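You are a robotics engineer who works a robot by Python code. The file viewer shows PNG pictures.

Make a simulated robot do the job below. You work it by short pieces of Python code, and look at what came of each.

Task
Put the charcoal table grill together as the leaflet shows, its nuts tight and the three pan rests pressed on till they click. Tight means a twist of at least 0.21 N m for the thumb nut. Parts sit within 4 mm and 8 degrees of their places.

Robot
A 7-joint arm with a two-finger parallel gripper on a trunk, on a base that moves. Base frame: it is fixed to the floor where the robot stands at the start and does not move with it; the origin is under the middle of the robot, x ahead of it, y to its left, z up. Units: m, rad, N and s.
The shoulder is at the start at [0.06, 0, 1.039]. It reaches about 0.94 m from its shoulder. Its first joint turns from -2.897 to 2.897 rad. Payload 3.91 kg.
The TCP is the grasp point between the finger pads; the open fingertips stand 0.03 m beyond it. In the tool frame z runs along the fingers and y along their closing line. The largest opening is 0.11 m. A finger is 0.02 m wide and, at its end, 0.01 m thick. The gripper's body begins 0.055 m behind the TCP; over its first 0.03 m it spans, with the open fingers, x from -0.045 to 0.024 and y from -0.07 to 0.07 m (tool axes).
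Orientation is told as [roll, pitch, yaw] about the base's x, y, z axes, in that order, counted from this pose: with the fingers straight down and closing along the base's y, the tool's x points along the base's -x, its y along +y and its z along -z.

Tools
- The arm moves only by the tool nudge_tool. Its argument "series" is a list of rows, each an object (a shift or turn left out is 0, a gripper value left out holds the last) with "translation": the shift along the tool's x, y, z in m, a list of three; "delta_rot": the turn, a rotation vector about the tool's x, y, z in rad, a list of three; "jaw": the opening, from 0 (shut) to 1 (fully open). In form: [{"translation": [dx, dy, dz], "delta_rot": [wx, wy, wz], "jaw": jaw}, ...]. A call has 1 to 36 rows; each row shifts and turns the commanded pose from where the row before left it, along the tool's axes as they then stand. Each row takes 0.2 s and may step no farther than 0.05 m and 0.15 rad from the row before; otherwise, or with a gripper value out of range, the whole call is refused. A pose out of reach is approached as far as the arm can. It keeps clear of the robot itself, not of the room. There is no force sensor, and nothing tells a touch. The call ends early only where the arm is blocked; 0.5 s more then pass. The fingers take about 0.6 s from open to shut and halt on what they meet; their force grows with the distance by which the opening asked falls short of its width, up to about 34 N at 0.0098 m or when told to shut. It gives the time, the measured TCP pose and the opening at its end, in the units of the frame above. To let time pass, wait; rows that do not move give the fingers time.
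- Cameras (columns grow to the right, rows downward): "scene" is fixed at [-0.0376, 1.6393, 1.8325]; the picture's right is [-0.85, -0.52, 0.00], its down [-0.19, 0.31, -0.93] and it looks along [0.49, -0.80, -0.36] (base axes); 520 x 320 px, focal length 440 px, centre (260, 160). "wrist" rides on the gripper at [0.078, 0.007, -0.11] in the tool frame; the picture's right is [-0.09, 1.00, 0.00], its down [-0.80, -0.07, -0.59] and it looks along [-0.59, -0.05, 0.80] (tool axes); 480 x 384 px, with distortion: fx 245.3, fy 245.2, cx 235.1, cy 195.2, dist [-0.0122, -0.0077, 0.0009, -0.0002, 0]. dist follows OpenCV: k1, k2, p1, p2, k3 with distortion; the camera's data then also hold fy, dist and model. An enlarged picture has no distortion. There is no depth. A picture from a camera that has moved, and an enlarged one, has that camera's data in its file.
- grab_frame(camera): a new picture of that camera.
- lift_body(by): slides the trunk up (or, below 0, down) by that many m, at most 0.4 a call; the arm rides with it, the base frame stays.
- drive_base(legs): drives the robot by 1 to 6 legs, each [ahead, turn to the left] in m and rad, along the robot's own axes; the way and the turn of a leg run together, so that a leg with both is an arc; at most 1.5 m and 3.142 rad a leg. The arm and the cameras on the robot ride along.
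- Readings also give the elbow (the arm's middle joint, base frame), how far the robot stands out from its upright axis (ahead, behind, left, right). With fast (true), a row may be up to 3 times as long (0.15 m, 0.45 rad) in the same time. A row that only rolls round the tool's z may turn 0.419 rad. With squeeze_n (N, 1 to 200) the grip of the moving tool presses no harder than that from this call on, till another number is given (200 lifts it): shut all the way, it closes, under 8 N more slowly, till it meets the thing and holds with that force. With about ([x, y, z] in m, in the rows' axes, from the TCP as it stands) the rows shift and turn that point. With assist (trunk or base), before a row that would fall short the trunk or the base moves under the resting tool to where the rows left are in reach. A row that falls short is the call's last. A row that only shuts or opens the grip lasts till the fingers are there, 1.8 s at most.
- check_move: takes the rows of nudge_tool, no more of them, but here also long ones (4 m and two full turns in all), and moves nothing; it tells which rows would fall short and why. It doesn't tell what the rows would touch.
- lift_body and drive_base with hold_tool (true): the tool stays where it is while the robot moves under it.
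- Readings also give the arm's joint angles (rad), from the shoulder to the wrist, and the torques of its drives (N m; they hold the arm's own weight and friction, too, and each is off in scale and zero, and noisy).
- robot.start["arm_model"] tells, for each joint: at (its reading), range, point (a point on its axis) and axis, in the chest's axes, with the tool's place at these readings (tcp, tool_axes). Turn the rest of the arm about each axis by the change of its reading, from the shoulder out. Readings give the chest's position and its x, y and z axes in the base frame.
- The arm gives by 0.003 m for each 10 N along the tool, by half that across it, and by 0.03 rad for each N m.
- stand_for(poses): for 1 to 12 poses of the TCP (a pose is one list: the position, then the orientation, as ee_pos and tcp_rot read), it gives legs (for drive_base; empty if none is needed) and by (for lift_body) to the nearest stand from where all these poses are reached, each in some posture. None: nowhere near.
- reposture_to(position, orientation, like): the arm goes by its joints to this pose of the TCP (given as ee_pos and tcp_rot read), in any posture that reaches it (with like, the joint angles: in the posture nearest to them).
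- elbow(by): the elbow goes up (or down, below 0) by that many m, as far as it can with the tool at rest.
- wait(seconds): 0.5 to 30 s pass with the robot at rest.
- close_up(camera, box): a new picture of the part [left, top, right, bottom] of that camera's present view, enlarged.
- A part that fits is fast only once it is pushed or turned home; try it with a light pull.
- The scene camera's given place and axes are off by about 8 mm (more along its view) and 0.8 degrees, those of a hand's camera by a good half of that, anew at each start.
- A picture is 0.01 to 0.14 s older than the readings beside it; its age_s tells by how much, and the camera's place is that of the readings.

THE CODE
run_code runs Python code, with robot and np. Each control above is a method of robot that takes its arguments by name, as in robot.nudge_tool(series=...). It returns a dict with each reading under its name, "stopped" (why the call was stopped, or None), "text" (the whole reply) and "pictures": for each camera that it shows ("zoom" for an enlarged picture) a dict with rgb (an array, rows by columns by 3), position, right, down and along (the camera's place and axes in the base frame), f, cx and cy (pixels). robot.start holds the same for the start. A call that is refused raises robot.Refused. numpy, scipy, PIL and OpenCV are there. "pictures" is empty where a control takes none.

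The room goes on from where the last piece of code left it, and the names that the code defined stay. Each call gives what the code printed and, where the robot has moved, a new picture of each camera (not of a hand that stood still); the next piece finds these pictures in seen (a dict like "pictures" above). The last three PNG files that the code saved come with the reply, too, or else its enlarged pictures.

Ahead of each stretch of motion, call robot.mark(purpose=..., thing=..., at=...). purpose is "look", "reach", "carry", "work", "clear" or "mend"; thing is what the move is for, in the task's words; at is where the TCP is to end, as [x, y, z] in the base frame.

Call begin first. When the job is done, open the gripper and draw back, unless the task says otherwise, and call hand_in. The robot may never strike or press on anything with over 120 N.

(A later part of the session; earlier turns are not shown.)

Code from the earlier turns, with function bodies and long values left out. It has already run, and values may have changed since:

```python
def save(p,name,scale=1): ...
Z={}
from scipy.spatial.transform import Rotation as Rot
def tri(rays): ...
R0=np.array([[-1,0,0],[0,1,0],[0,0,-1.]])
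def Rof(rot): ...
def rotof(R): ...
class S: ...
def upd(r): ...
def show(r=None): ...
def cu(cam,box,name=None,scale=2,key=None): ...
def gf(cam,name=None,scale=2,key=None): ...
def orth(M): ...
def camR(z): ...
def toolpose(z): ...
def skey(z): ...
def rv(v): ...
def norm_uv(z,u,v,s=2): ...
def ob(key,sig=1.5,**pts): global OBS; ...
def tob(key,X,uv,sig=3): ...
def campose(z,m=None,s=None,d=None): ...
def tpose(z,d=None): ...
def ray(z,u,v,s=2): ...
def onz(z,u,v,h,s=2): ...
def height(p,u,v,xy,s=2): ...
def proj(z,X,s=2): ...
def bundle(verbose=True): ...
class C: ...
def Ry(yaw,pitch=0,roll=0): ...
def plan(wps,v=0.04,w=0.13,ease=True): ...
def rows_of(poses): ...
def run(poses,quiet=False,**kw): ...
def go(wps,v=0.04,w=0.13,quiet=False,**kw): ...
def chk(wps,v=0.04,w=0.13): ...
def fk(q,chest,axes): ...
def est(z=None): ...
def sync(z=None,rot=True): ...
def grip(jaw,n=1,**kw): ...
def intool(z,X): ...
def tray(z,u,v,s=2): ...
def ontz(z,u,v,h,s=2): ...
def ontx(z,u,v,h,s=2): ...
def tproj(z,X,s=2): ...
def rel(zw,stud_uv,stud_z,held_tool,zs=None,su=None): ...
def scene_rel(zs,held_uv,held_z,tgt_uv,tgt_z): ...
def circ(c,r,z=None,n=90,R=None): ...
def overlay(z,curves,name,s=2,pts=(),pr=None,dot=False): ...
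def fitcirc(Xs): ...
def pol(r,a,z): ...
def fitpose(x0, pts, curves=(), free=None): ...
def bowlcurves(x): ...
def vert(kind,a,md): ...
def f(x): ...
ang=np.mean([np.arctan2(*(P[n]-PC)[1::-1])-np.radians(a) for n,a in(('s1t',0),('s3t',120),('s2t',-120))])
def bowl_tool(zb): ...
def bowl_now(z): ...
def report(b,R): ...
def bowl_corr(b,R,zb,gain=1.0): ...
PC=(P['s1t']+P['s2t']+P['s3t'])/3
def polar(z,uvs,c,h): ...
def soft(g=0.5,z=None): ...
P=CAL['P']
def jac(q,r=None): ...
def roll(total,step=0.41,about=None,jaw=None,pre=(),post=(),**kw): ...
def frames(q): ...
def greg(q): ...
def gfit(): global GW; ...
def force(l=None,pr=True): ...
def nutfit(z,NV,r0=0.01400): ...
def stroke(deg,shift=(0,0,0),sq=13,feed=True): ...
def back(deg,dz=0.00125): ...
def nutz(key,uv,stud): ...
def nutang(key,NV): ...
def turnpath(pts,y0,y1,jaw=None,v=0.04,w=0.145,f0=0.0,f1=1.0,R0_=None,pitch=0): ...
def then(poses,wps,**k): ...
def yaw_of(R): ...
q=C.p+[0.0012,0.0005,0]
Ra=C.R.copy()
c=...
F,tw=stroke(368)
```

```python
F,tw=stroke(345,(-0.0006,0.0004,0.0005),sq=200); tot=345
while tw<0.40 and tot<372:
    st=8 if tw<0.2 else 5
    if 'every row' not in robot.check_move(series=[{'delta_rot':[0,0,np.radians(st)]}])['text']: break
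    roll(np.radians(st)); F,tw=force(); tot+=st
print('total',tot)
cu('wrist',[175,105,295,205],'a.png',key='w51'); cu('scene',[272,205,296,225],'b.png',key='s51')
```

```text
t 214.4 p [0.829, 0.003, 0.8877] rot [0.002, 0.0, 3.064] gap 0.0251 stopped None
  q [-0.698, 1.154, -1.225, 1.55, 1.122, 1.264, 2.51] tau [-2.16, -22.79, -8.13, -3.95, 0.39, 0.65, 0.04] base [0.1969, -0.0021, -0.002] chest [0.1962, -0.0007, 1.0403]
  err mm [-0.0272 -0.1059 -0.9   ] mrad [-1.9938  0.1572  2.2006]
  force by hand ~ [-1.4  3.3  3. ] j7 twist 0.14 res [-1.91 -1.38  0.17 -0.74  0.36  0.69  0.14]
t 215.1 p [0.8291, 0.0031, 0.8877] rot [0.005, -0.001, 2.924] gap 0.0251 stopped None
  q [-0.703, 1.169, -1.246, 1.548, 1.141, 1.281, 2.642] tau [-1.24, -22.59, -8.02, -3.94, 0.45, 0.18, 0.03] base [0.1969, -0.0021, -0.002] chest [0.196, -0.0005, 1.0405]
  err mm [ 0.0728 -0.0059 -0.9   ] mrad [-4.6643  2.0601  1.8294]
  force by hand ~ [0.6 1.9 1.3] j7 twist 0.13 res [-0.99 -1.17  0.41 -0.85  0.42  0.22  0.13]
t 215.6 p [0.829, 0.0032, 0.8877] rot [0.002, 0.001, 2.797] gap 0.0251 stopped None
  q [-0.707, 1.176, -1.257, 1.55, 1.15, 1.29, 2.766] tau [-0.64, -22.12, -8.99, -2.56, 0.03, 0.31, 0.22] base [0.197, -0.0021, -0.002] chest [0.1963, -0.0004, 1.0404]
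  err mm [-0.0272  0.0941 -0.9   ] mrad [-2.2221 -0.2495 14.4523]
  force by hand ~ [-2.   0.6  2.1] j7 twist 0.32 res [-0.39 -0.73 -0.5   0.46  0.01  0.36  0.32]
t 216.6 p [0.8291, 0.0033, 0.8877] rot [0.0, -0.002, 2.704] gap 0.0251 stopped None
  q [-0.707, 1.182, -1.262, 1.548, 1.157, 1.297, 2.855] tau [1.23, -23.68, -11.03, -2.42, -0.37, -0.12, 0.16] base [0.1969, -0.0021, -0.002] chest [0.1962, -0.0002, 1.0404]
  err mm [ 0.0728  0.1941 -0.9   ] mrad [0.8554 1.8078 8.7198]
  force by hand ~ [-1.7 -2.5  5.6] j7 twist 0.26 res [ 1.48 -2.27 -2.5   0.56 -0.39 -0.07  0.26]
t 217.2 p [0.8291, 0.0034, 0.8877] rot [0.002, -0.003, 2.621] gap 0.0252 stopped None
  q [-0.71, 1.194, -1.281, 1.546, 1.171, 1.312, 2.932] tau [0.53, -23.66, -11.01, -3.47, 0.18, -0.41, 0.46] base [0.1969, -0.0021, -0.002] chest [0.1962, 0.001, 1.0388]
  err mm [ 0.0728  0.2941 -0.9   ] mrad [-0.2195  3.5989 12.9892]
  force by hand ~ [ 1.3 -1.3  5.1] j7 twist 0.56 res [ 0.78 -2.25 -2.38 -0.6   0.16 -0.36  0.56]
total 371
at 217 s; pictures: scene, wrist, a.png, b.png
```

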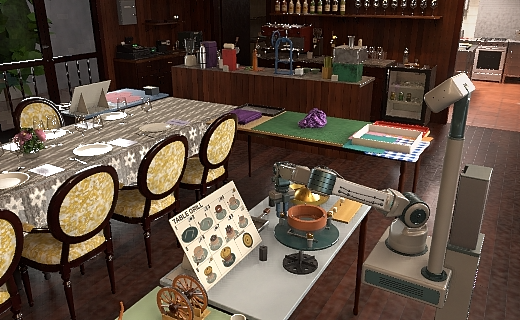

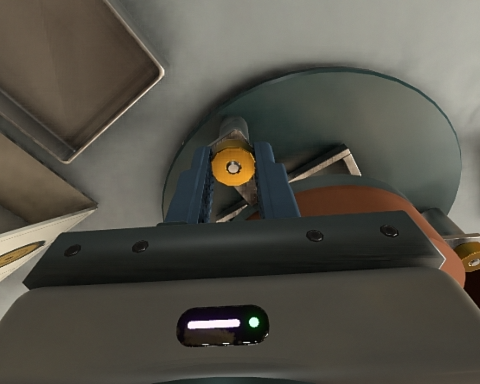

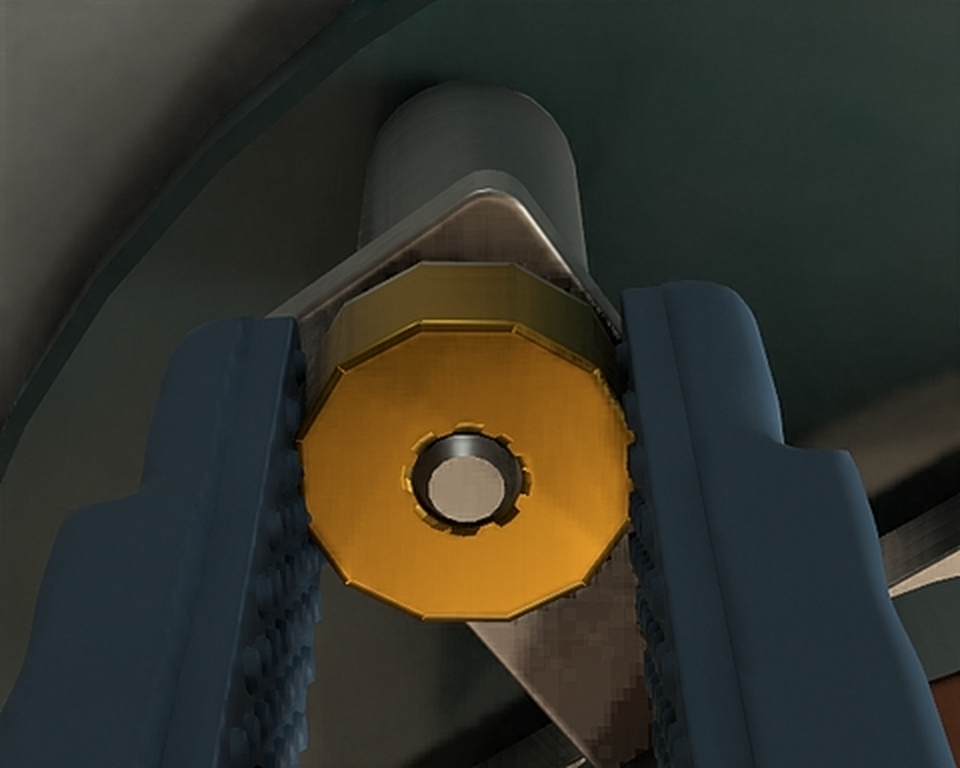

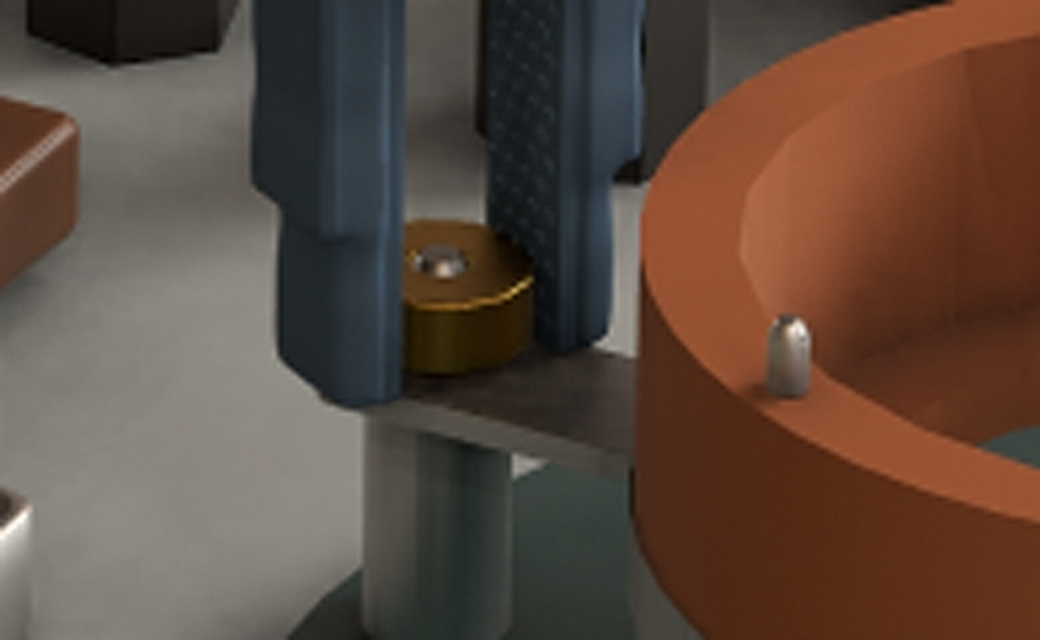

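```python
Z['tray2']=cu('scene',[252,205,277,228],'a.png')
for nm,rs in dict(c_near_far=[ray(Z['w46t'],424,556),ray(Z['w10t'],686,240)],c_near_handle=[ray(Z['w46t'],729,264),ray(Z['tray'],526,393)]).items(): print(nm,tri(rs))
for uv in [(424,556),(729,264),(720,244),(525,0),(715,285),(440,550),(405,545),(0,212)]: print(uv,onz(Z['w46t'],*uv,0.8205))
print('floor corners',onz(Z['w46t'],8,145,0.8005),onz(Z['w46t'],446,522,0.8005))
print('rails', P['u3'],P['u4'],P['uc1'],P['uc2'])
z=Z['w10u']
for uv in [(134,216),(814,127),(101,221),(851,125)]: print(uv,onz(z,*uv,0.819))
print(onz(Z['w4p'],149,295,.819),onz(Z['w4p'],667,240,.819))
```

```text
c_near_far (array([0.8878, 0.1306, 0.8208]), [0.00037186438535470996, 0.00037186438535481004])
c_near_handle (array([0.8908, 0.0171, 0.8193]), [0.000919125932453397, 0.0009191259324534319])
(424, 556) [0.8876 0.1304 0.8205]
(729, 264) [0.89   0.0164 0.8205]
(720, 244) [0.8939 0.0152 0.8205]
(525, 0) [0.945  0.0163 0.8205]
(715, 285) [0.8888 0.0218 0.8205]
(440, 550) [0.8862 0.1255 0.8205]
(405, 545) [0.8924 0.1317 0.8205]
(0, 212) [0.9881 0.1351 0.8205]
floor corners [1.0018 0.1353 0.8005] [0.8903 0.1319 0.8005]
rails [ 0.6169 -0.0691  0.8193] [0.614  0.0649 0.8195] [ 0.7684 -0.0665  0.8188] [0.7654 0.0691 0.8191]
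(134, 216) [ 0.7621 -0.0603  0.819 ]
(814, 127) [0.7596 0.0624 0.819 ]
(101, 221) [ 0.7623 -0.0666  0.819 ]
(851, 125) [0.7598 0.0688 0.819 ]
[ 0.6417 -0.0625  0.819 ] [0.6395 0.06   0.819 ]
at 217 s; pictures: a.png
```

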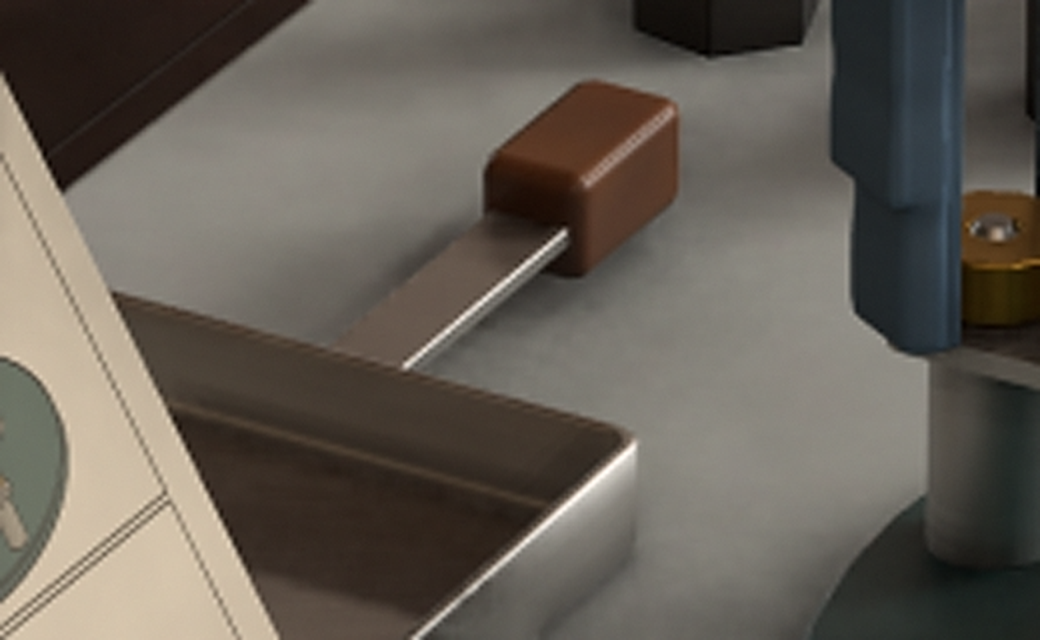

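```python
z=Z['tray2']
for h in (0.820,0.824,0.828,0.832):
    Xs=np.array([onz(z,*uv,h) for uv in [(584,187),(680,104),(484,163),(590,78)]]); print(h,Xs.mean(0),Xs[:,:2].round(4).tolist(),height(z,580,277,Xs[0]))
print(robot.stand_for(poses=[[0.95,-0.062,0.836,0,0,1.595]]))
y0=yaw_of(C.R)-2*np.pi; print(y0)
sv=C.jaw
r=robot.check_move(series=rows_of(plan([(C.p+[0,0,0.04],None,None),([0.87,-0.03,0.92],Ry(y0+2.6),None),([0.95,-0.062,0.89],Ry(1.595),None),([0.95,-0.062,0.836],None,None)],1.0,3.0,False))); print(r['text'])
```

```text
0.82 [ 0.9555 -0.0762  0.82  ] [[0.945, -0.0578], [0.9465, -0.0948], [0.965, -0.0566], [0.9657, -0.0954]] 0.8019965639869464
0.824 [ 0.9516 -0.0694  0.824 ] [[0.9411, -0.0511], [0.9426, -0.088], [0.961, -0.0499], [0.9617, -0.0886]] 0.8060680446870472
0.828 [ 0.9477 -0.0626  0.828 ] [[0.9372, -0.0444], [0.9387, -0.0811], [0.9571, -0.0432], [0.9577, -0.0817]] 0.8101395253871482
0.832 [ 0.9437 -0.0558  0.832 ] [[0.9333, -0.0377], [0.9348, -0.0743], [0.9531, -0.0365], [0.9537, -0.0749]] 0.814211006087249
{'stopped': None, 'text': 'legs: [[0.15, 0.0]]\nby: 0.1', 'legs': [[0.15, 0.0]], 'by': 0.1, 'pictures': {}}
-3.675171524898962
every row is in reach
at 217 s; pictures: scene, wrist
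```

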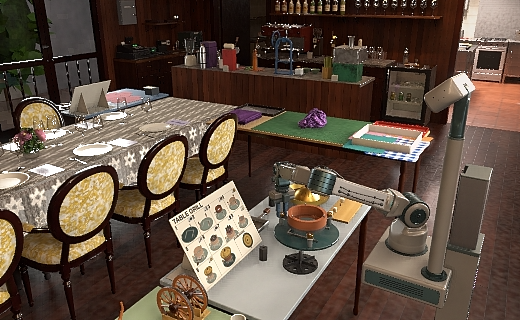

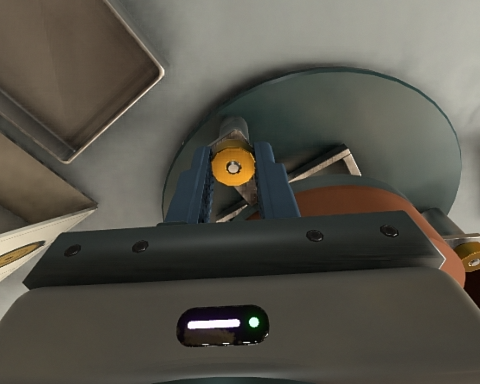

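```python
robot.mark(purpose='clear',thing='thumb nut',at=[0.83,0.003,0.92])
r=robot.nudge_tool(series=[{'jaw':0.36},{'translation':[0,0,-0.012]},{'translation':[0,0,-0.018]}]); upd(r); C.jaw=0.36; C.p=C.p+C.R@np.array([0,0,-0.03]); show()
robot.mark(purpose='reach',thing='ash tray',at=[0.9505,-0.061,0.833])
ps=turnpath([[0.86,-0.012,0.925],[0.92,-0.05,0.91],[0.95,-0.061,0.885]],y0,1.595,jaw=0.38,w=0.34)
print(len(ps)); run(ps,fast=True)
cu('wrist',[150,90,320,226],'a.png',key='w52'); est(Z['w52']); gf('wrist','b.png',key='w52f')
```

```text
t 219.2 p [0.8297, 0.0024, 0.9166] rot [0.002, -0.001, 2.608] gap 0.0394 stopped None
  q [-0.714, 1.154, -1.307, 1.529, 1.131, 1.349, 2.965] tau [-0.03, -20.94, -8.03, -3.32, 0.0, -0.01, -0.12] base [0.1969, -0.0021, -0.002] chest [0.1961, 0.0009, 1.039]
17
t 223.0 p [0.9494, -0.0602, 0.8825] rot [0.001, 0.004, 1.594] gap 0.0417 stopped None
  q [-0.063, 1.124, -0.384, 0.84, 0.367, 1.23, -1.834] tau [-0.68, -27.29, -2.34, -6.95, 0.06, -0.05, -0.05] base [0.197, -0.0021, -0.002] chest [0.1966, 0.0001, 1.0394]
  err mm [-0.6  0.8 -2.5] mrad [-4.0226  0.9049 -1.002 ]
cmd [ 0.95  -0.061  0.885] ee [ 0.9494 -0.0602  0.8825] cam [ 0.9499 -0.0617  0.8835] fk [ 0.9498 -0.06    0.8834]
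   rot cmd [0.    0.    1.595] ee [0.001, 0.004, 1.594] cam [0.0027 0.0023 1.5954] fk [-0.0001 -0.0001  1.5946]
at 223 s; pictures: scene, wrist, a.png, b.png
```

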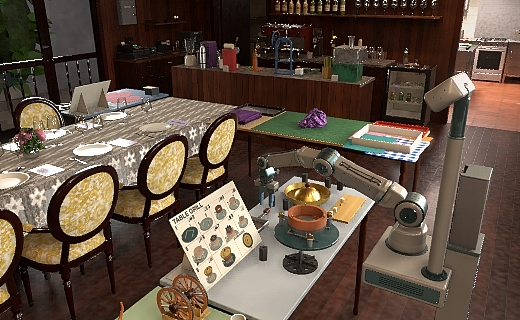

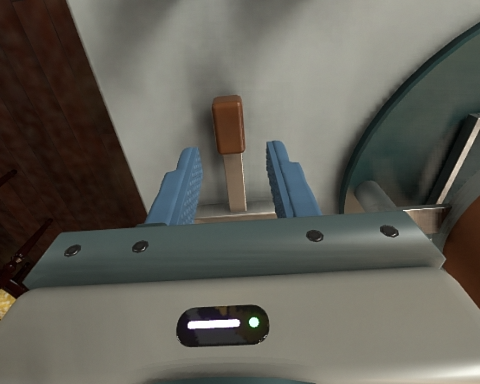

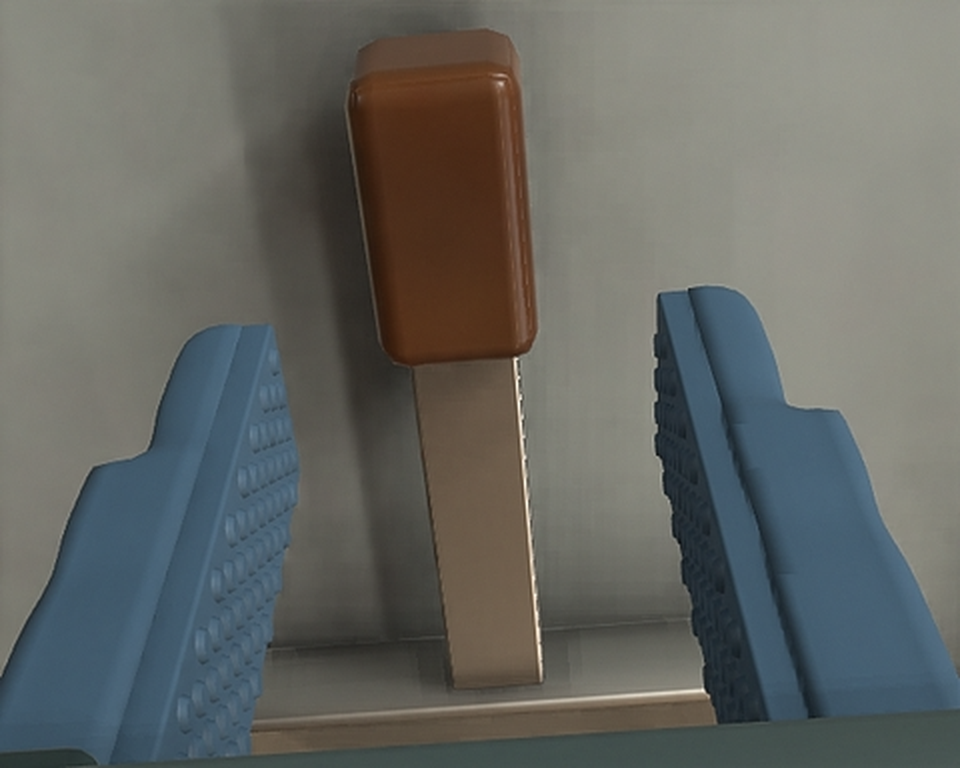

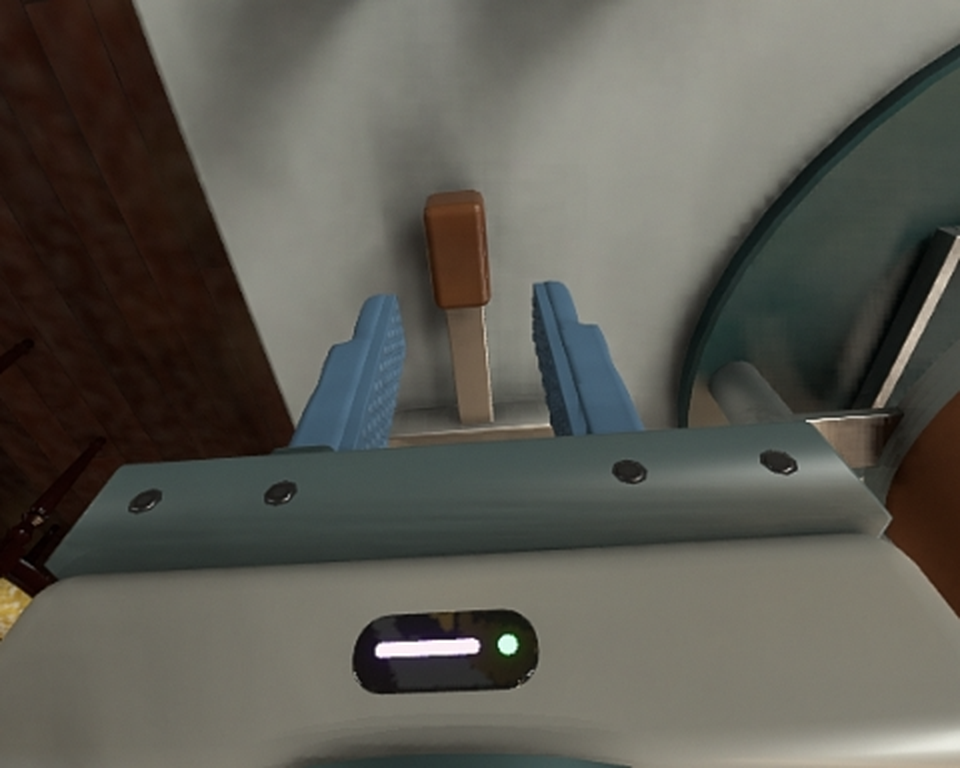

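```python
z=Z['w52']
print(tri([ray(z,525,345),ray(Z['tray2'],584,187)]),tri([ray(z,504,80),ray(Z['tray2'],672,108)]))
for h in (0.824,0.826):
    Xs=np.array([onz(z,*uv,h) for uv in [(346,82),(522,68),(540,345),(380,360)]]); print(Xs.round(4).tolist(),Xs.mean(0))
a=(onz(z,413,367,.816)+onz(z,519,360,.816))/2; b=(onz(z,453,687,.816)+onz(z,543,683,.816))/2; print(a,b,np.degrees(np.arctan2(*(b-a)[1::-1])))
print(onz(z,253,728,.8205),onz(z,705,692,.8205))
kx=a[0]+(a[0]-b[0])/(a[1]-b[1])*(-0.061-a[1]); print(kx)
p,R=tpose(z); dz=C.p-p; print(dz)
go([([kx+dz[0]*.5,-0.0615,0.8345],Ry(1.598),0.34,0.017)])
cu('wrist',[150,90,320,226],'a.png',key='w53'); cu('scene',[252,205,277,228],'b.png',key='s53'); force()
```

```text
(array([ 0.9423, -0.0521,  0.8234]), [0.00060072363075648, 0.0006007236307565344]) (array([ 0.9438, -0.0869,  0.8234]), [0.00013706045771178643, 0.00013706045771169466])
[[0.9629, -0.088, 0.824], [0.9417, -0.0883, 0.824], [0.9408, -0.0519, 0.824], [0.9626, -0.0511, 0.824]] [ 0.952  -0.0698  0.824 ]
[[0.9626, -0.0885, 0.826], [0.9417, -0.0888, 0.826], [0.9409, -0.0529, 0.826], [0.9624, -0.0521, 0.826]] [ 0.9519 -0.0706  0.826 ]
[ 0.9513 -0.0458  0.816 ] [0.9499 0.0141 0.816 ] 91.30227108920101
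[0.9913 0.0171 0.8205] [0.9158 0.0141 0.8205]
0.9516401436648945
[0.0003 0.     0.002 ]
t 224.2 p [0.9511, -0.0608, 0.8326] rot [-0.001, 0.002, 1.591] gap 0.037 stopped None
  q [-0.065, 1.194, -0.393, 0.841, 0.396, 1.164, -1.845] tau [-0.3, -27.64, -1.77, -6.67, -0.06, -0.05, -0.15] base [0.197, -0.0021, -0.002] chest [0.1955, -0.0002, 1.0381]
  err mm [-0.68  0.7  -1.9 ] mrad [-1.9757 -1.0471 -6.999 ]
  force by hand ~ [-0.   0.1 -0.2] j7 twist -0.05 res [-0.05  0.03  0.22  0.18 -0.02 -0.03 -0.05]
at 224 s; pictures: scene, wrist, a.png, b.png
```

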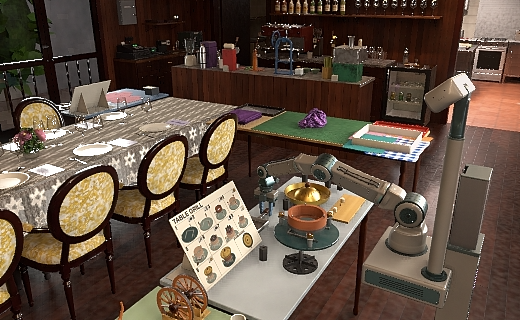

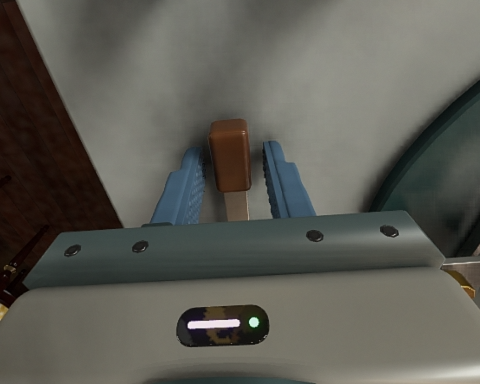

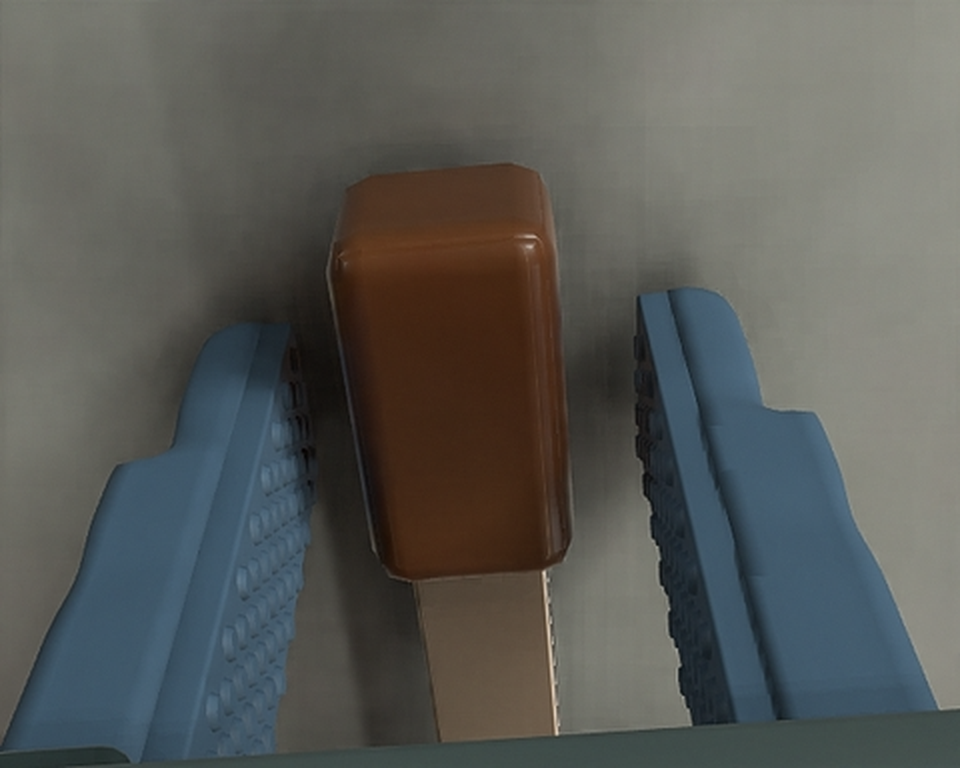

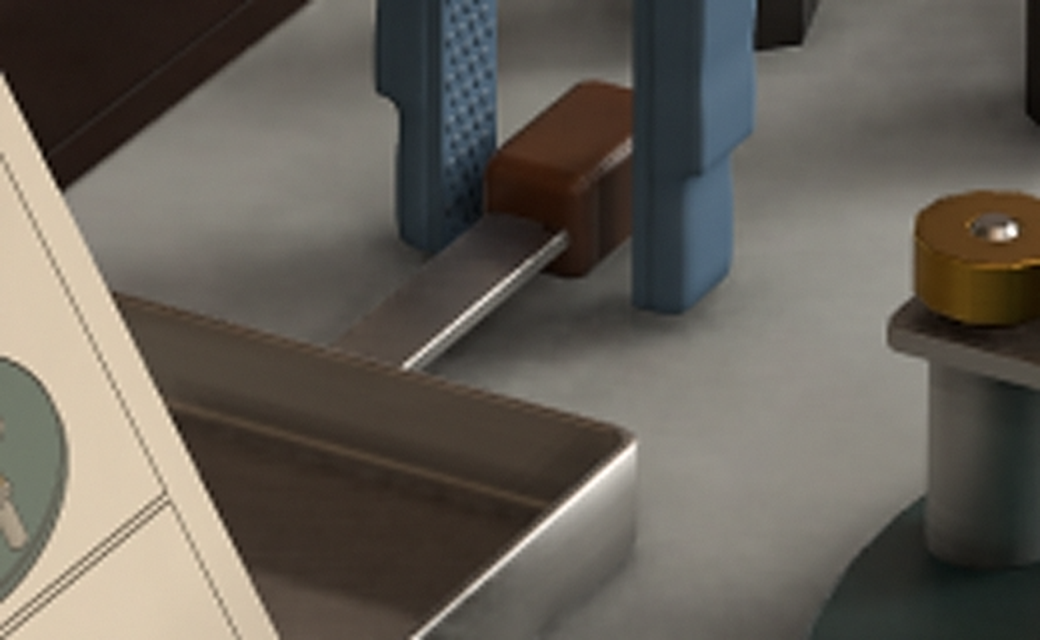

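```python
grip(0.0,squeeze_n=200)
cu('wrist',[150,90,320,226],key='w54')
robot.mark(purpose='carry',thing='ash tray',at=[0.565,-0.003,0.844])
go([(C.p+[0,0,0.008],None,None,0.008),(C.p+[-0.01,-0.005,0.10],None,None,0.03),(C.p+[-0.04,-0.008,0.142],Ry(1.5),None,0.03)]); force()
cu('wrist',[150,90,320,226],'a.png',key='w55'); cu('scene',[225,175,285,225],'b.png',key='s55')
```

```text
t 224.8 p [0.951, -0.0606, 0.8326] rot [-0.001, 0.002, 1.593] gap 0.0216 stopped None
  q [-0.065, 1.194, -0.391, 0.84, 0.394, 1.164, -1.845] tau [-0.32, -27.3, -2.02, -6.77, -0.04, -0.21, -0.09] base [0.1969, -0.0021, -0.002] chest [0.1955, -0.0, 1.0381]
t 226.9 p [0.9097, -0.0704, 0.9762] rot [-0.002, 0.001, 1.496] gap 0.0216 stopped None
  q [-0.11, 0.904, -0.457, 1.031, 0.368, 1.279, -1.796] tau [-0.31, -26.2, -1.99, -7.69, 0.24, 0.03, -0.15] base [0.197, -0.0021, -0.002] chest [0.1958, 0.0009, 1.0391]
  err mm [-2.08 -0.9  -0.3 ] mrad [-1.1428 -1.922  -3.999 ]
  force by hand ~ [0.1 0.4 1.5] j7 twist -0.05 res [-0.06 -1.06  0.33 -0.56  0.28  0.04 -0.05]
at 227 s; pictures: scene, wrist, a.png, b.png
```

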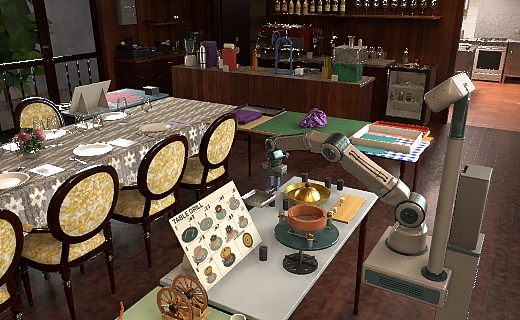

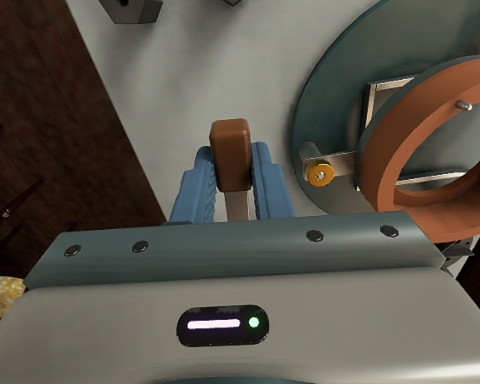

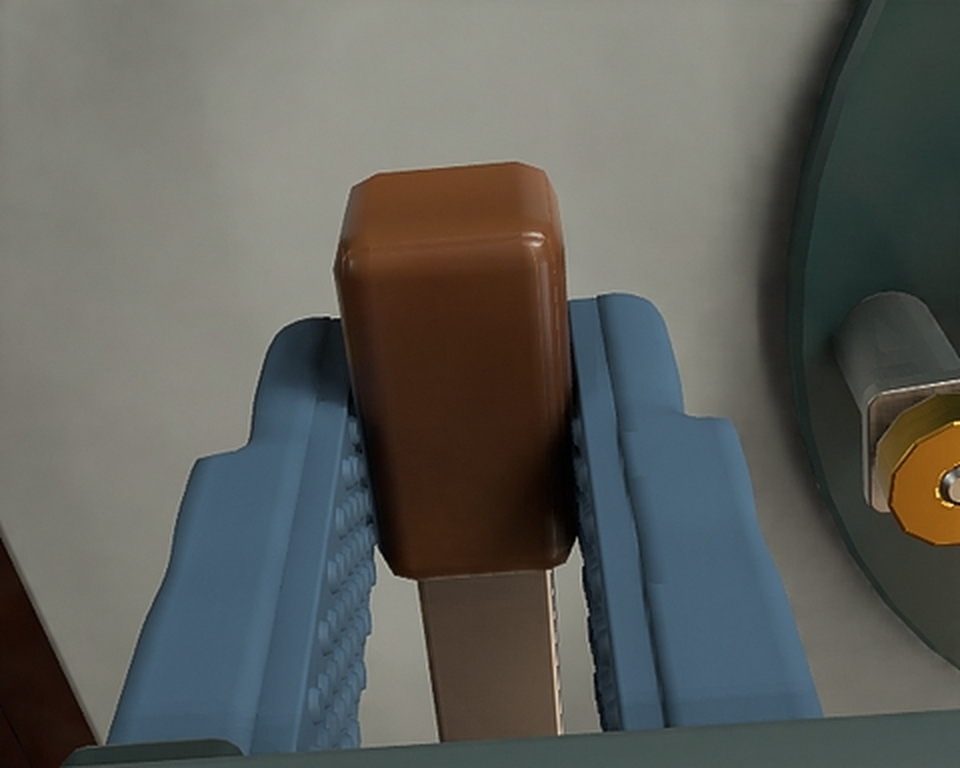

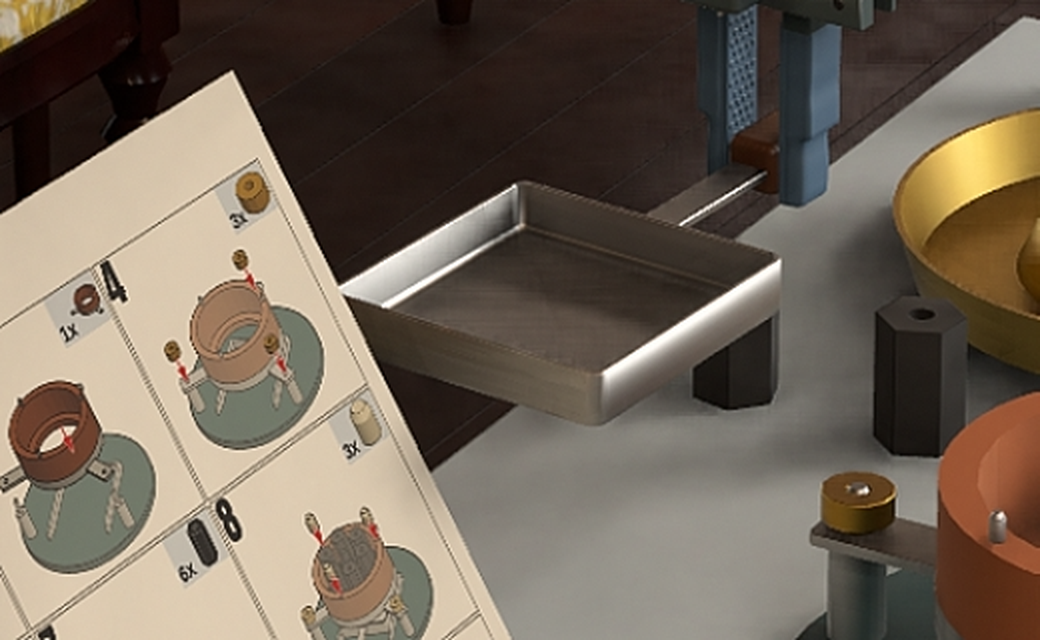

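```python
cu('wrist',[60,0,280,60],key='w55b')
ps=turnpath([[0.80,-0.06,0.98],[0.60,-0.0065,0.975]],1.5,ang,w=0.11,v=0.03)
run(ps)
b0=np.array(S.r['robot x, y, heading']); z0=gf('wrist'); p0,R0_=tpose(z0)
r=robot.drive_base(legs=[[-0.2,0]]); upd(r); show()
z1=gf('wrist','a.png',key='w56f'); p1,R1_=tpose(z1); print(p1-p0,Rot.from_matrix(R1_@R0_.T).as_rotvec())
C.p=p1.copy(); C.R=rv([0,0,Rot.from_matrix(R1_@R0_.T).as_rotvec()[2]])@C.R
cu('scene',[300,175,375,235],'b.png',key='s56')
```

```text
t 230.3 p [0.5969, -0.0071, 0.9737] rot [0.004, 0.006, 0.016] gap 0.0216 stopped None
  q [-0.894, 0.19, -0.988, 2.292, 0.236, 0.766, -0.278] tau [0.03, -8.61, -0.95, -6.74, 0.06, -0.01, -0.09] base [0.1969, -0.0021, -0.002] chest [0.1957, 0.0009, 1.039]
  err mm [-3.1 -0.6 -1.3] mrad [ 3.8857  6.0747 -5.8798]
t 232.0 p [0.3988, -0.0065, 0.9746] rot [0.003, 0.004, 0.018] gap 0.0216 stopped None
  q [-0.894, 0.19, -0.988, 2.292, 0.234, 0.761, -0.276] tau [0.01, -8.12, -0.69, -6.74, 0.07, -0.06, -0.18] base [-0.0058, -0.0006, -0.005] chest [-0.0042, 0.0003, 1.0388]
[-0.199   0.0002  0.0005] [-0.0008 -0.002   0.0025]
at 232 s; pictures: scene, wrist, a.png, b.png
```

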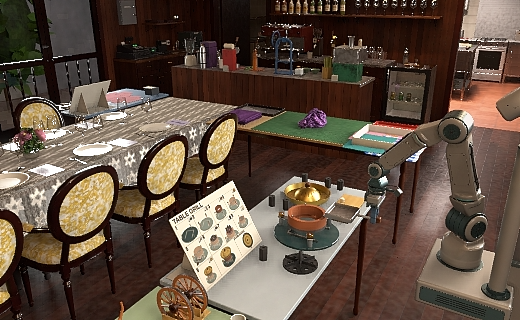

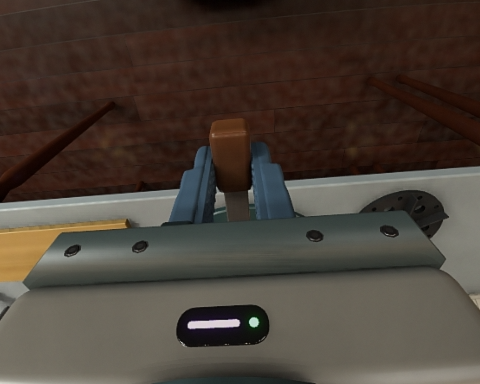

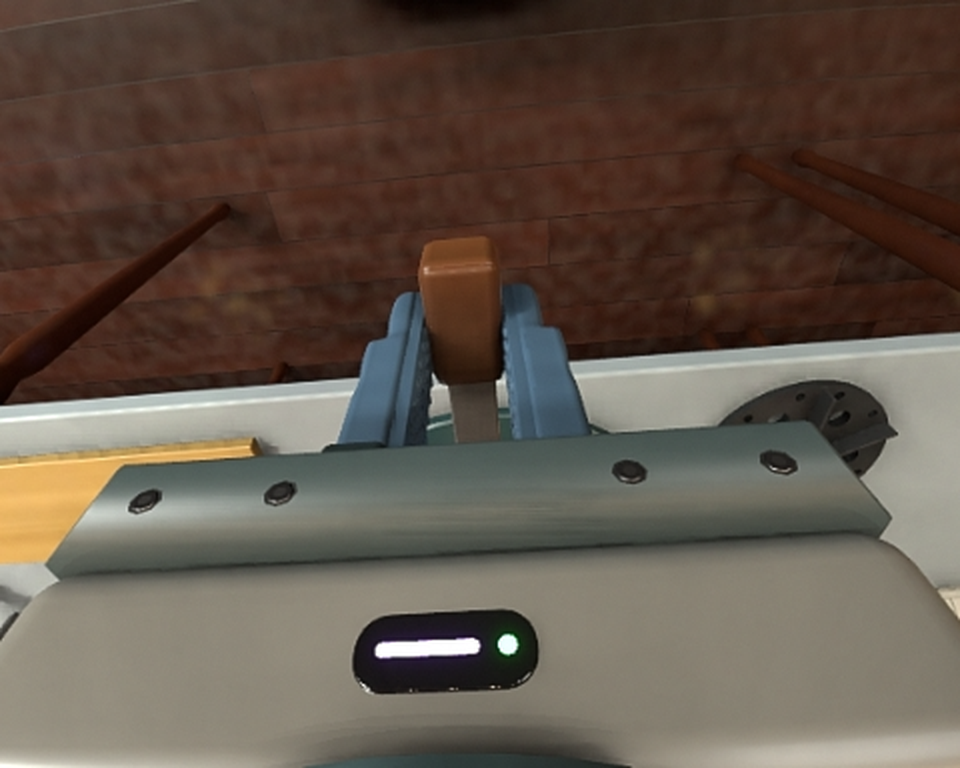

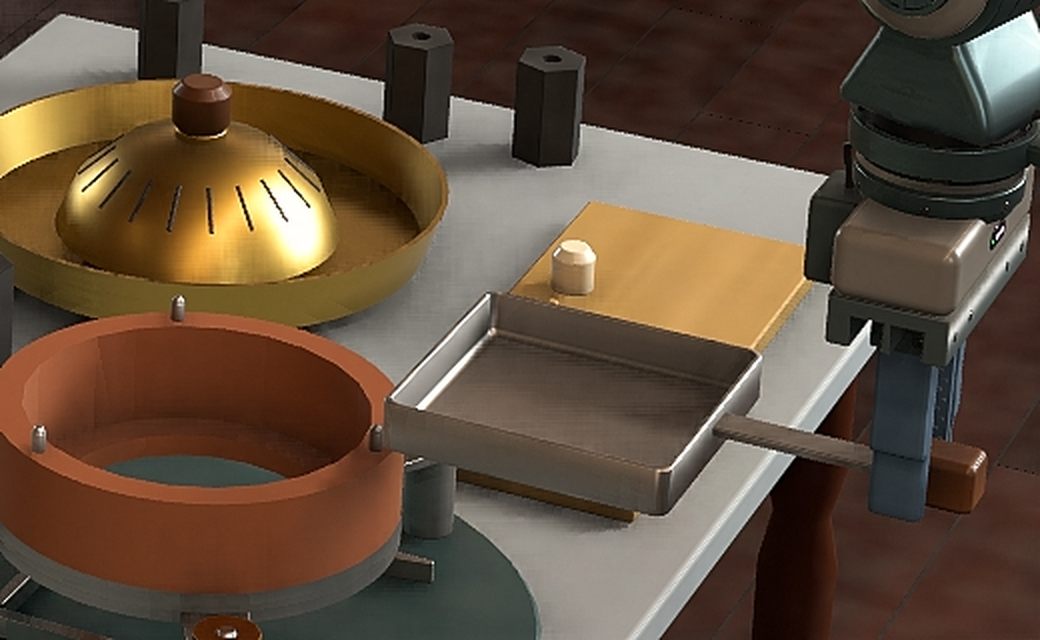

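```python
e=0.0585; H=0.0215
TM=dict(fr=[e,-e,H],fl=[e,e,H],nl=[-e,e,H],nr=[-e,-e,H],nlb=[-e,e,0],flb=[e,e,0])
def trayfit(key,uvs,zw):
    p,R=tpose(zw); c0=p+R@np.array([-0.136,0,0.0345]); R_=R@R0
    print('expected',c0,Rot.from_matrix(R_).as_euler('xyz',degrees=True))
    for n,uv in uvs.items(): print('  ',n,proj(Z[key],c0+R_@np.array(TM[n]))-uv)
    x=fitpose(np.r_[c0,Rot.from_matrix(R_).as_rotvec()],[(Z[key],np.array(TM[n]),uv,2) for n,uv in uvs.items()]+[(zw,R_.T@(p+R@np.array([0,0,.02])-c0),proj(zw,p+R@np.array([0,0,.02])),1)])
    print('in tool',R.T@(x[:3]-p),Rot.from_matrix(R_.T@rv(x[3:])).as_euler('xyz',degrees=True))
cu('wrist',[150,90,320,226],'a.png',key='w56')
trayfit('s56',dict(fr=(493,293),fl=(387,402),nl=(664,469),nr=(757,350),nlb=(660,513)),Z['w56'])
trayfit('s55',dict(nr=(522,183),nl=(778,256),fl=(601,373),flb=(600,423)),Z['w55'])
```

```text
expected [ 0.5341 -0.0042  0.9397] [0.2576 0.2096 1.0263]
   fr [ 1.9215 -6.9473]
   fl [ 1.574  -5.2265]
   nl [ 6.9915 -3.5144]
   nr [ 9.382  -1.8421]
   nlb [7.1408 1.7956]
pose [ 0.5358 -0.0044  0.9371] rpy deg [0.8165 0.1318 0.948 ] sd [0.0004 0.0008 0.0006 0.0072 0.005  0.0058] 
 res [-0.8 -0.8 -1.1 -1.2  1.3 -0.   2.6  2.1  1.3  2.7  0.   0.6]
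in tool [-0.1377 -0.0002  0.0371] [ 0.5592 -0.0782 -0.078 ]
expected [0.9197 0.0651 0.942 ] [ 0.0235  0.0692 85.7839]
   nr [  1.9768 -12.0638]
   nl [ 8.0402 -8.4943]
   fl [-1.4272 -7.6619]
   flb [-0.3272 -1.8443]
pose [0.9189 0.068  0.9398] rpy deg [ 0.6551 -0.8834 86.2394] sd [0.0004 0.0006 0.0005 0.0065 0.0126 0.0031] 
 res [-1.   0.1  2.8  0.  -0.9 -1.6 -0.4  1.6 -0.1  0. ]
in tool [-0.1388  0.001   0.0367] [ 0.6311 -0.9524  0.4559]
at 232 s; pictures: a.png
```

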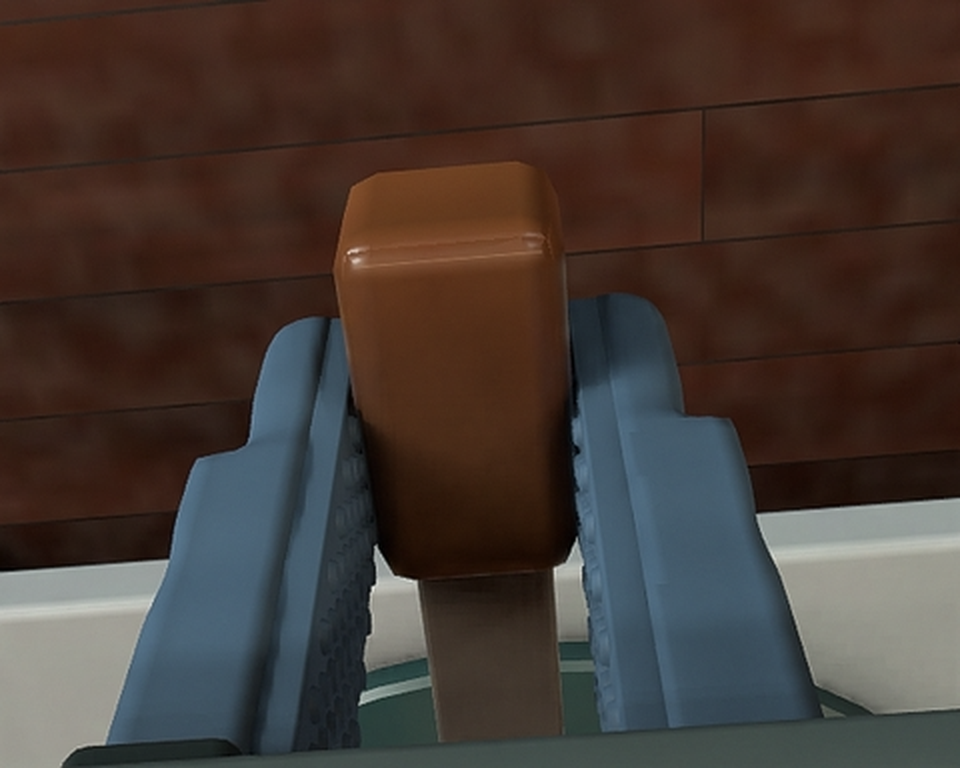

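```python
def cl(x): return PC[1]+(x-PC[0])*np.tan(ang)
Rt=Ry(ang+0.002,-0.003,-0.004)
go([([0.398,cl(0.398),0.865],Rt,None,0.03),([0.40,cl(0.40),0.8485],None,None,0.01),([0.412,cl(0.412),0.8485],None,None,0.012)]); force()
cu('scene',[295,215,365,260],'b.png',key='s57'); cu('wrist',[150,90,320,226],key='w57'); cu('scene',[300,228,335,252],'a.png',key='s57z')
p,R=tpose(Z['w57']); c0=p+R@np.array([-0.1375,0,0.0355]); R_=R@R0
print([ (c0+R_@np.array(v)).round(4) for v in ([.06,.06,0],[.06,-.06,0])],cl(0.61))
```

```text
t 234.2 p [0.4109, -0.0059, 0.847] rot [-0.003, 0.0, 0.02] gap 0.0216 stopped None
  q [-0.536, 0.527, -0.63, 2.34, 0.717, 0.464, -0.709] tau [-0.08, -15.31, -2.14, -3.46, 0.09, -0.24, -0.11] base [-0.0058, -0.0006, -0.005] chest [-0.0045, 0.0002, 1.0392]
  err mm [-1.1     0.8323 -1.5   ] mrad [ 0.934   3.0212 -3.8663]
  force by hand ~ [ 0.3 -0.3  3.1] j7 twist -0.01 res [ 0.17 -1.31 -0.2  -0.37  0.1  -0.27 -0.01]
[array([0.6068, 0.0578, 0.8121]), array([ 0.609 , -0.0622,  0.8121])] -0.0024017450707626902
at 234 s; pictures: scene, wrist, b.png, a.png
```

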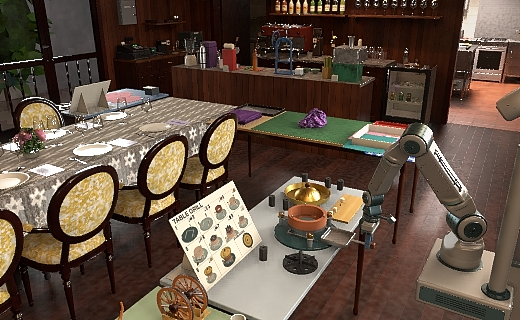

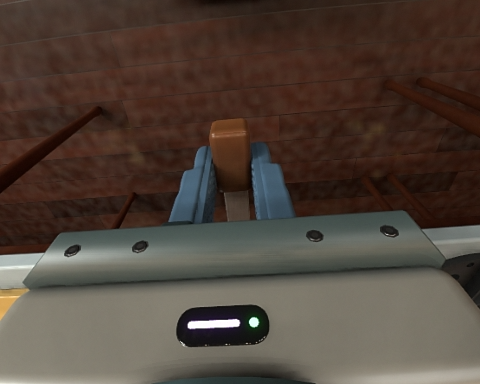

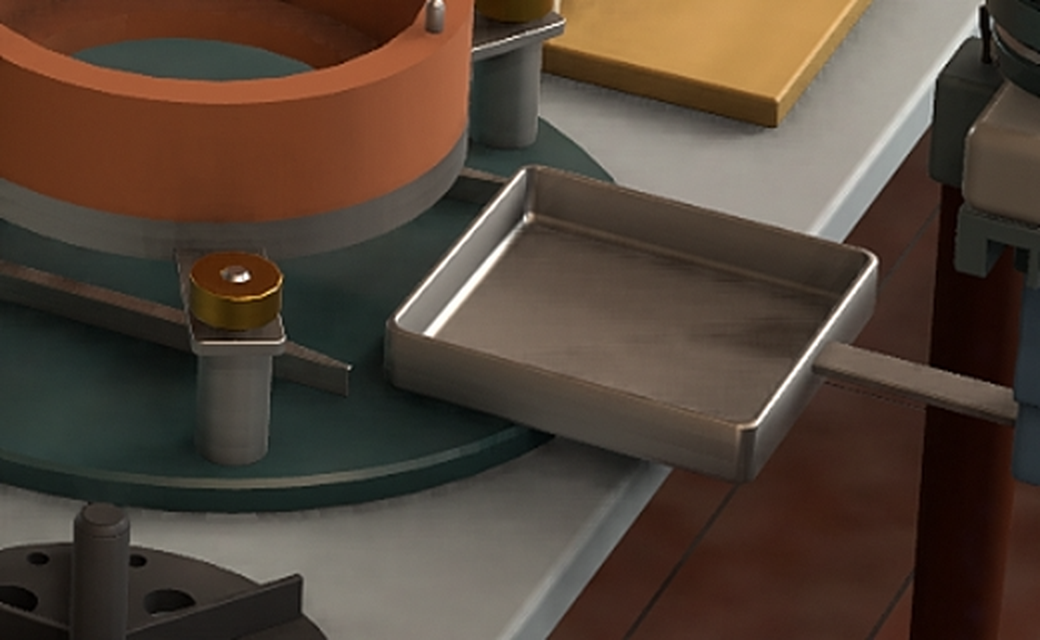

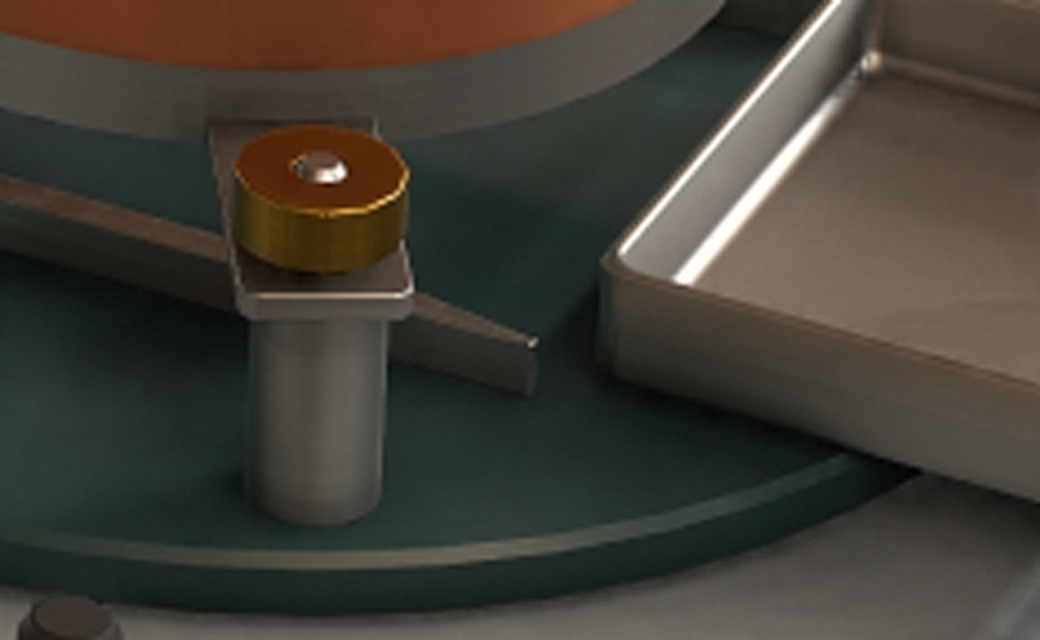

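```python
go([([0.465,cl(0.465)-0.0003,0.8485],None,None,0.014)]); F,_=force()
if abs(F[0])<5:
    go([([0.559,cl(0.559)-0.0003,0.848],None,None,0.02)]); force()
cu('scene',[280,205,350,255],'b.png',key='s58'); gf('wrist','a.png',key='w58')
```

```text
t 235.7 p [0.4638, -0.0056, 0.8492] rot [-0.003, 0.0, 0.02] gap 0.0216 stopped None
  q [-0.518, 0.611, -0.634, 2.171, 0.682, 0.565, -0.646] tau [0.19, -16.59, -3.03, -4.34, 0.03, -0.14, -0.12] base [-0.0058, -0.0006, -0.005] chest [-0.0044, 0.0004, 1.0392]
  err mm [-1.2     0.2731  0.7   ] mrad [ 0.934   3.0212 -3.8663]
  force by hand ~ [ 0.8 -0.8  1.6] j7 twist -0.02 res [ 0.44 -0.63 -0.48 -0.67  0.04 -0.18 -0.02]
t 237.5 p [0.5586, -0.0039, 0.849] rot [-0.003, 0.002, 0.022] gap 0.0216 stopped None
  q [-0.469, 0.778, -0.642, 1.84, 0.661, 0.75, -0.559] tau [0.31, -20.79, -3.87, -5.39, 0.02, -0.21, -0.12] base [-0.0058, -0.0006, -0.005] chest [-0.0044, 0.0002, 1.039]
  err mm [-0.4    -0.0828  1.    ] mrad [ 0.8851  5.0216 -1.8673]
  force by hand ~ [ 1.1 -0.7  1.8] j7 twist -0.02 res [ 0.56 -1.21 -0.23 -0.82  0.03 -0.25 -0.02]
at 238 s; pictures: scene, wrist, b.png, a.png
```

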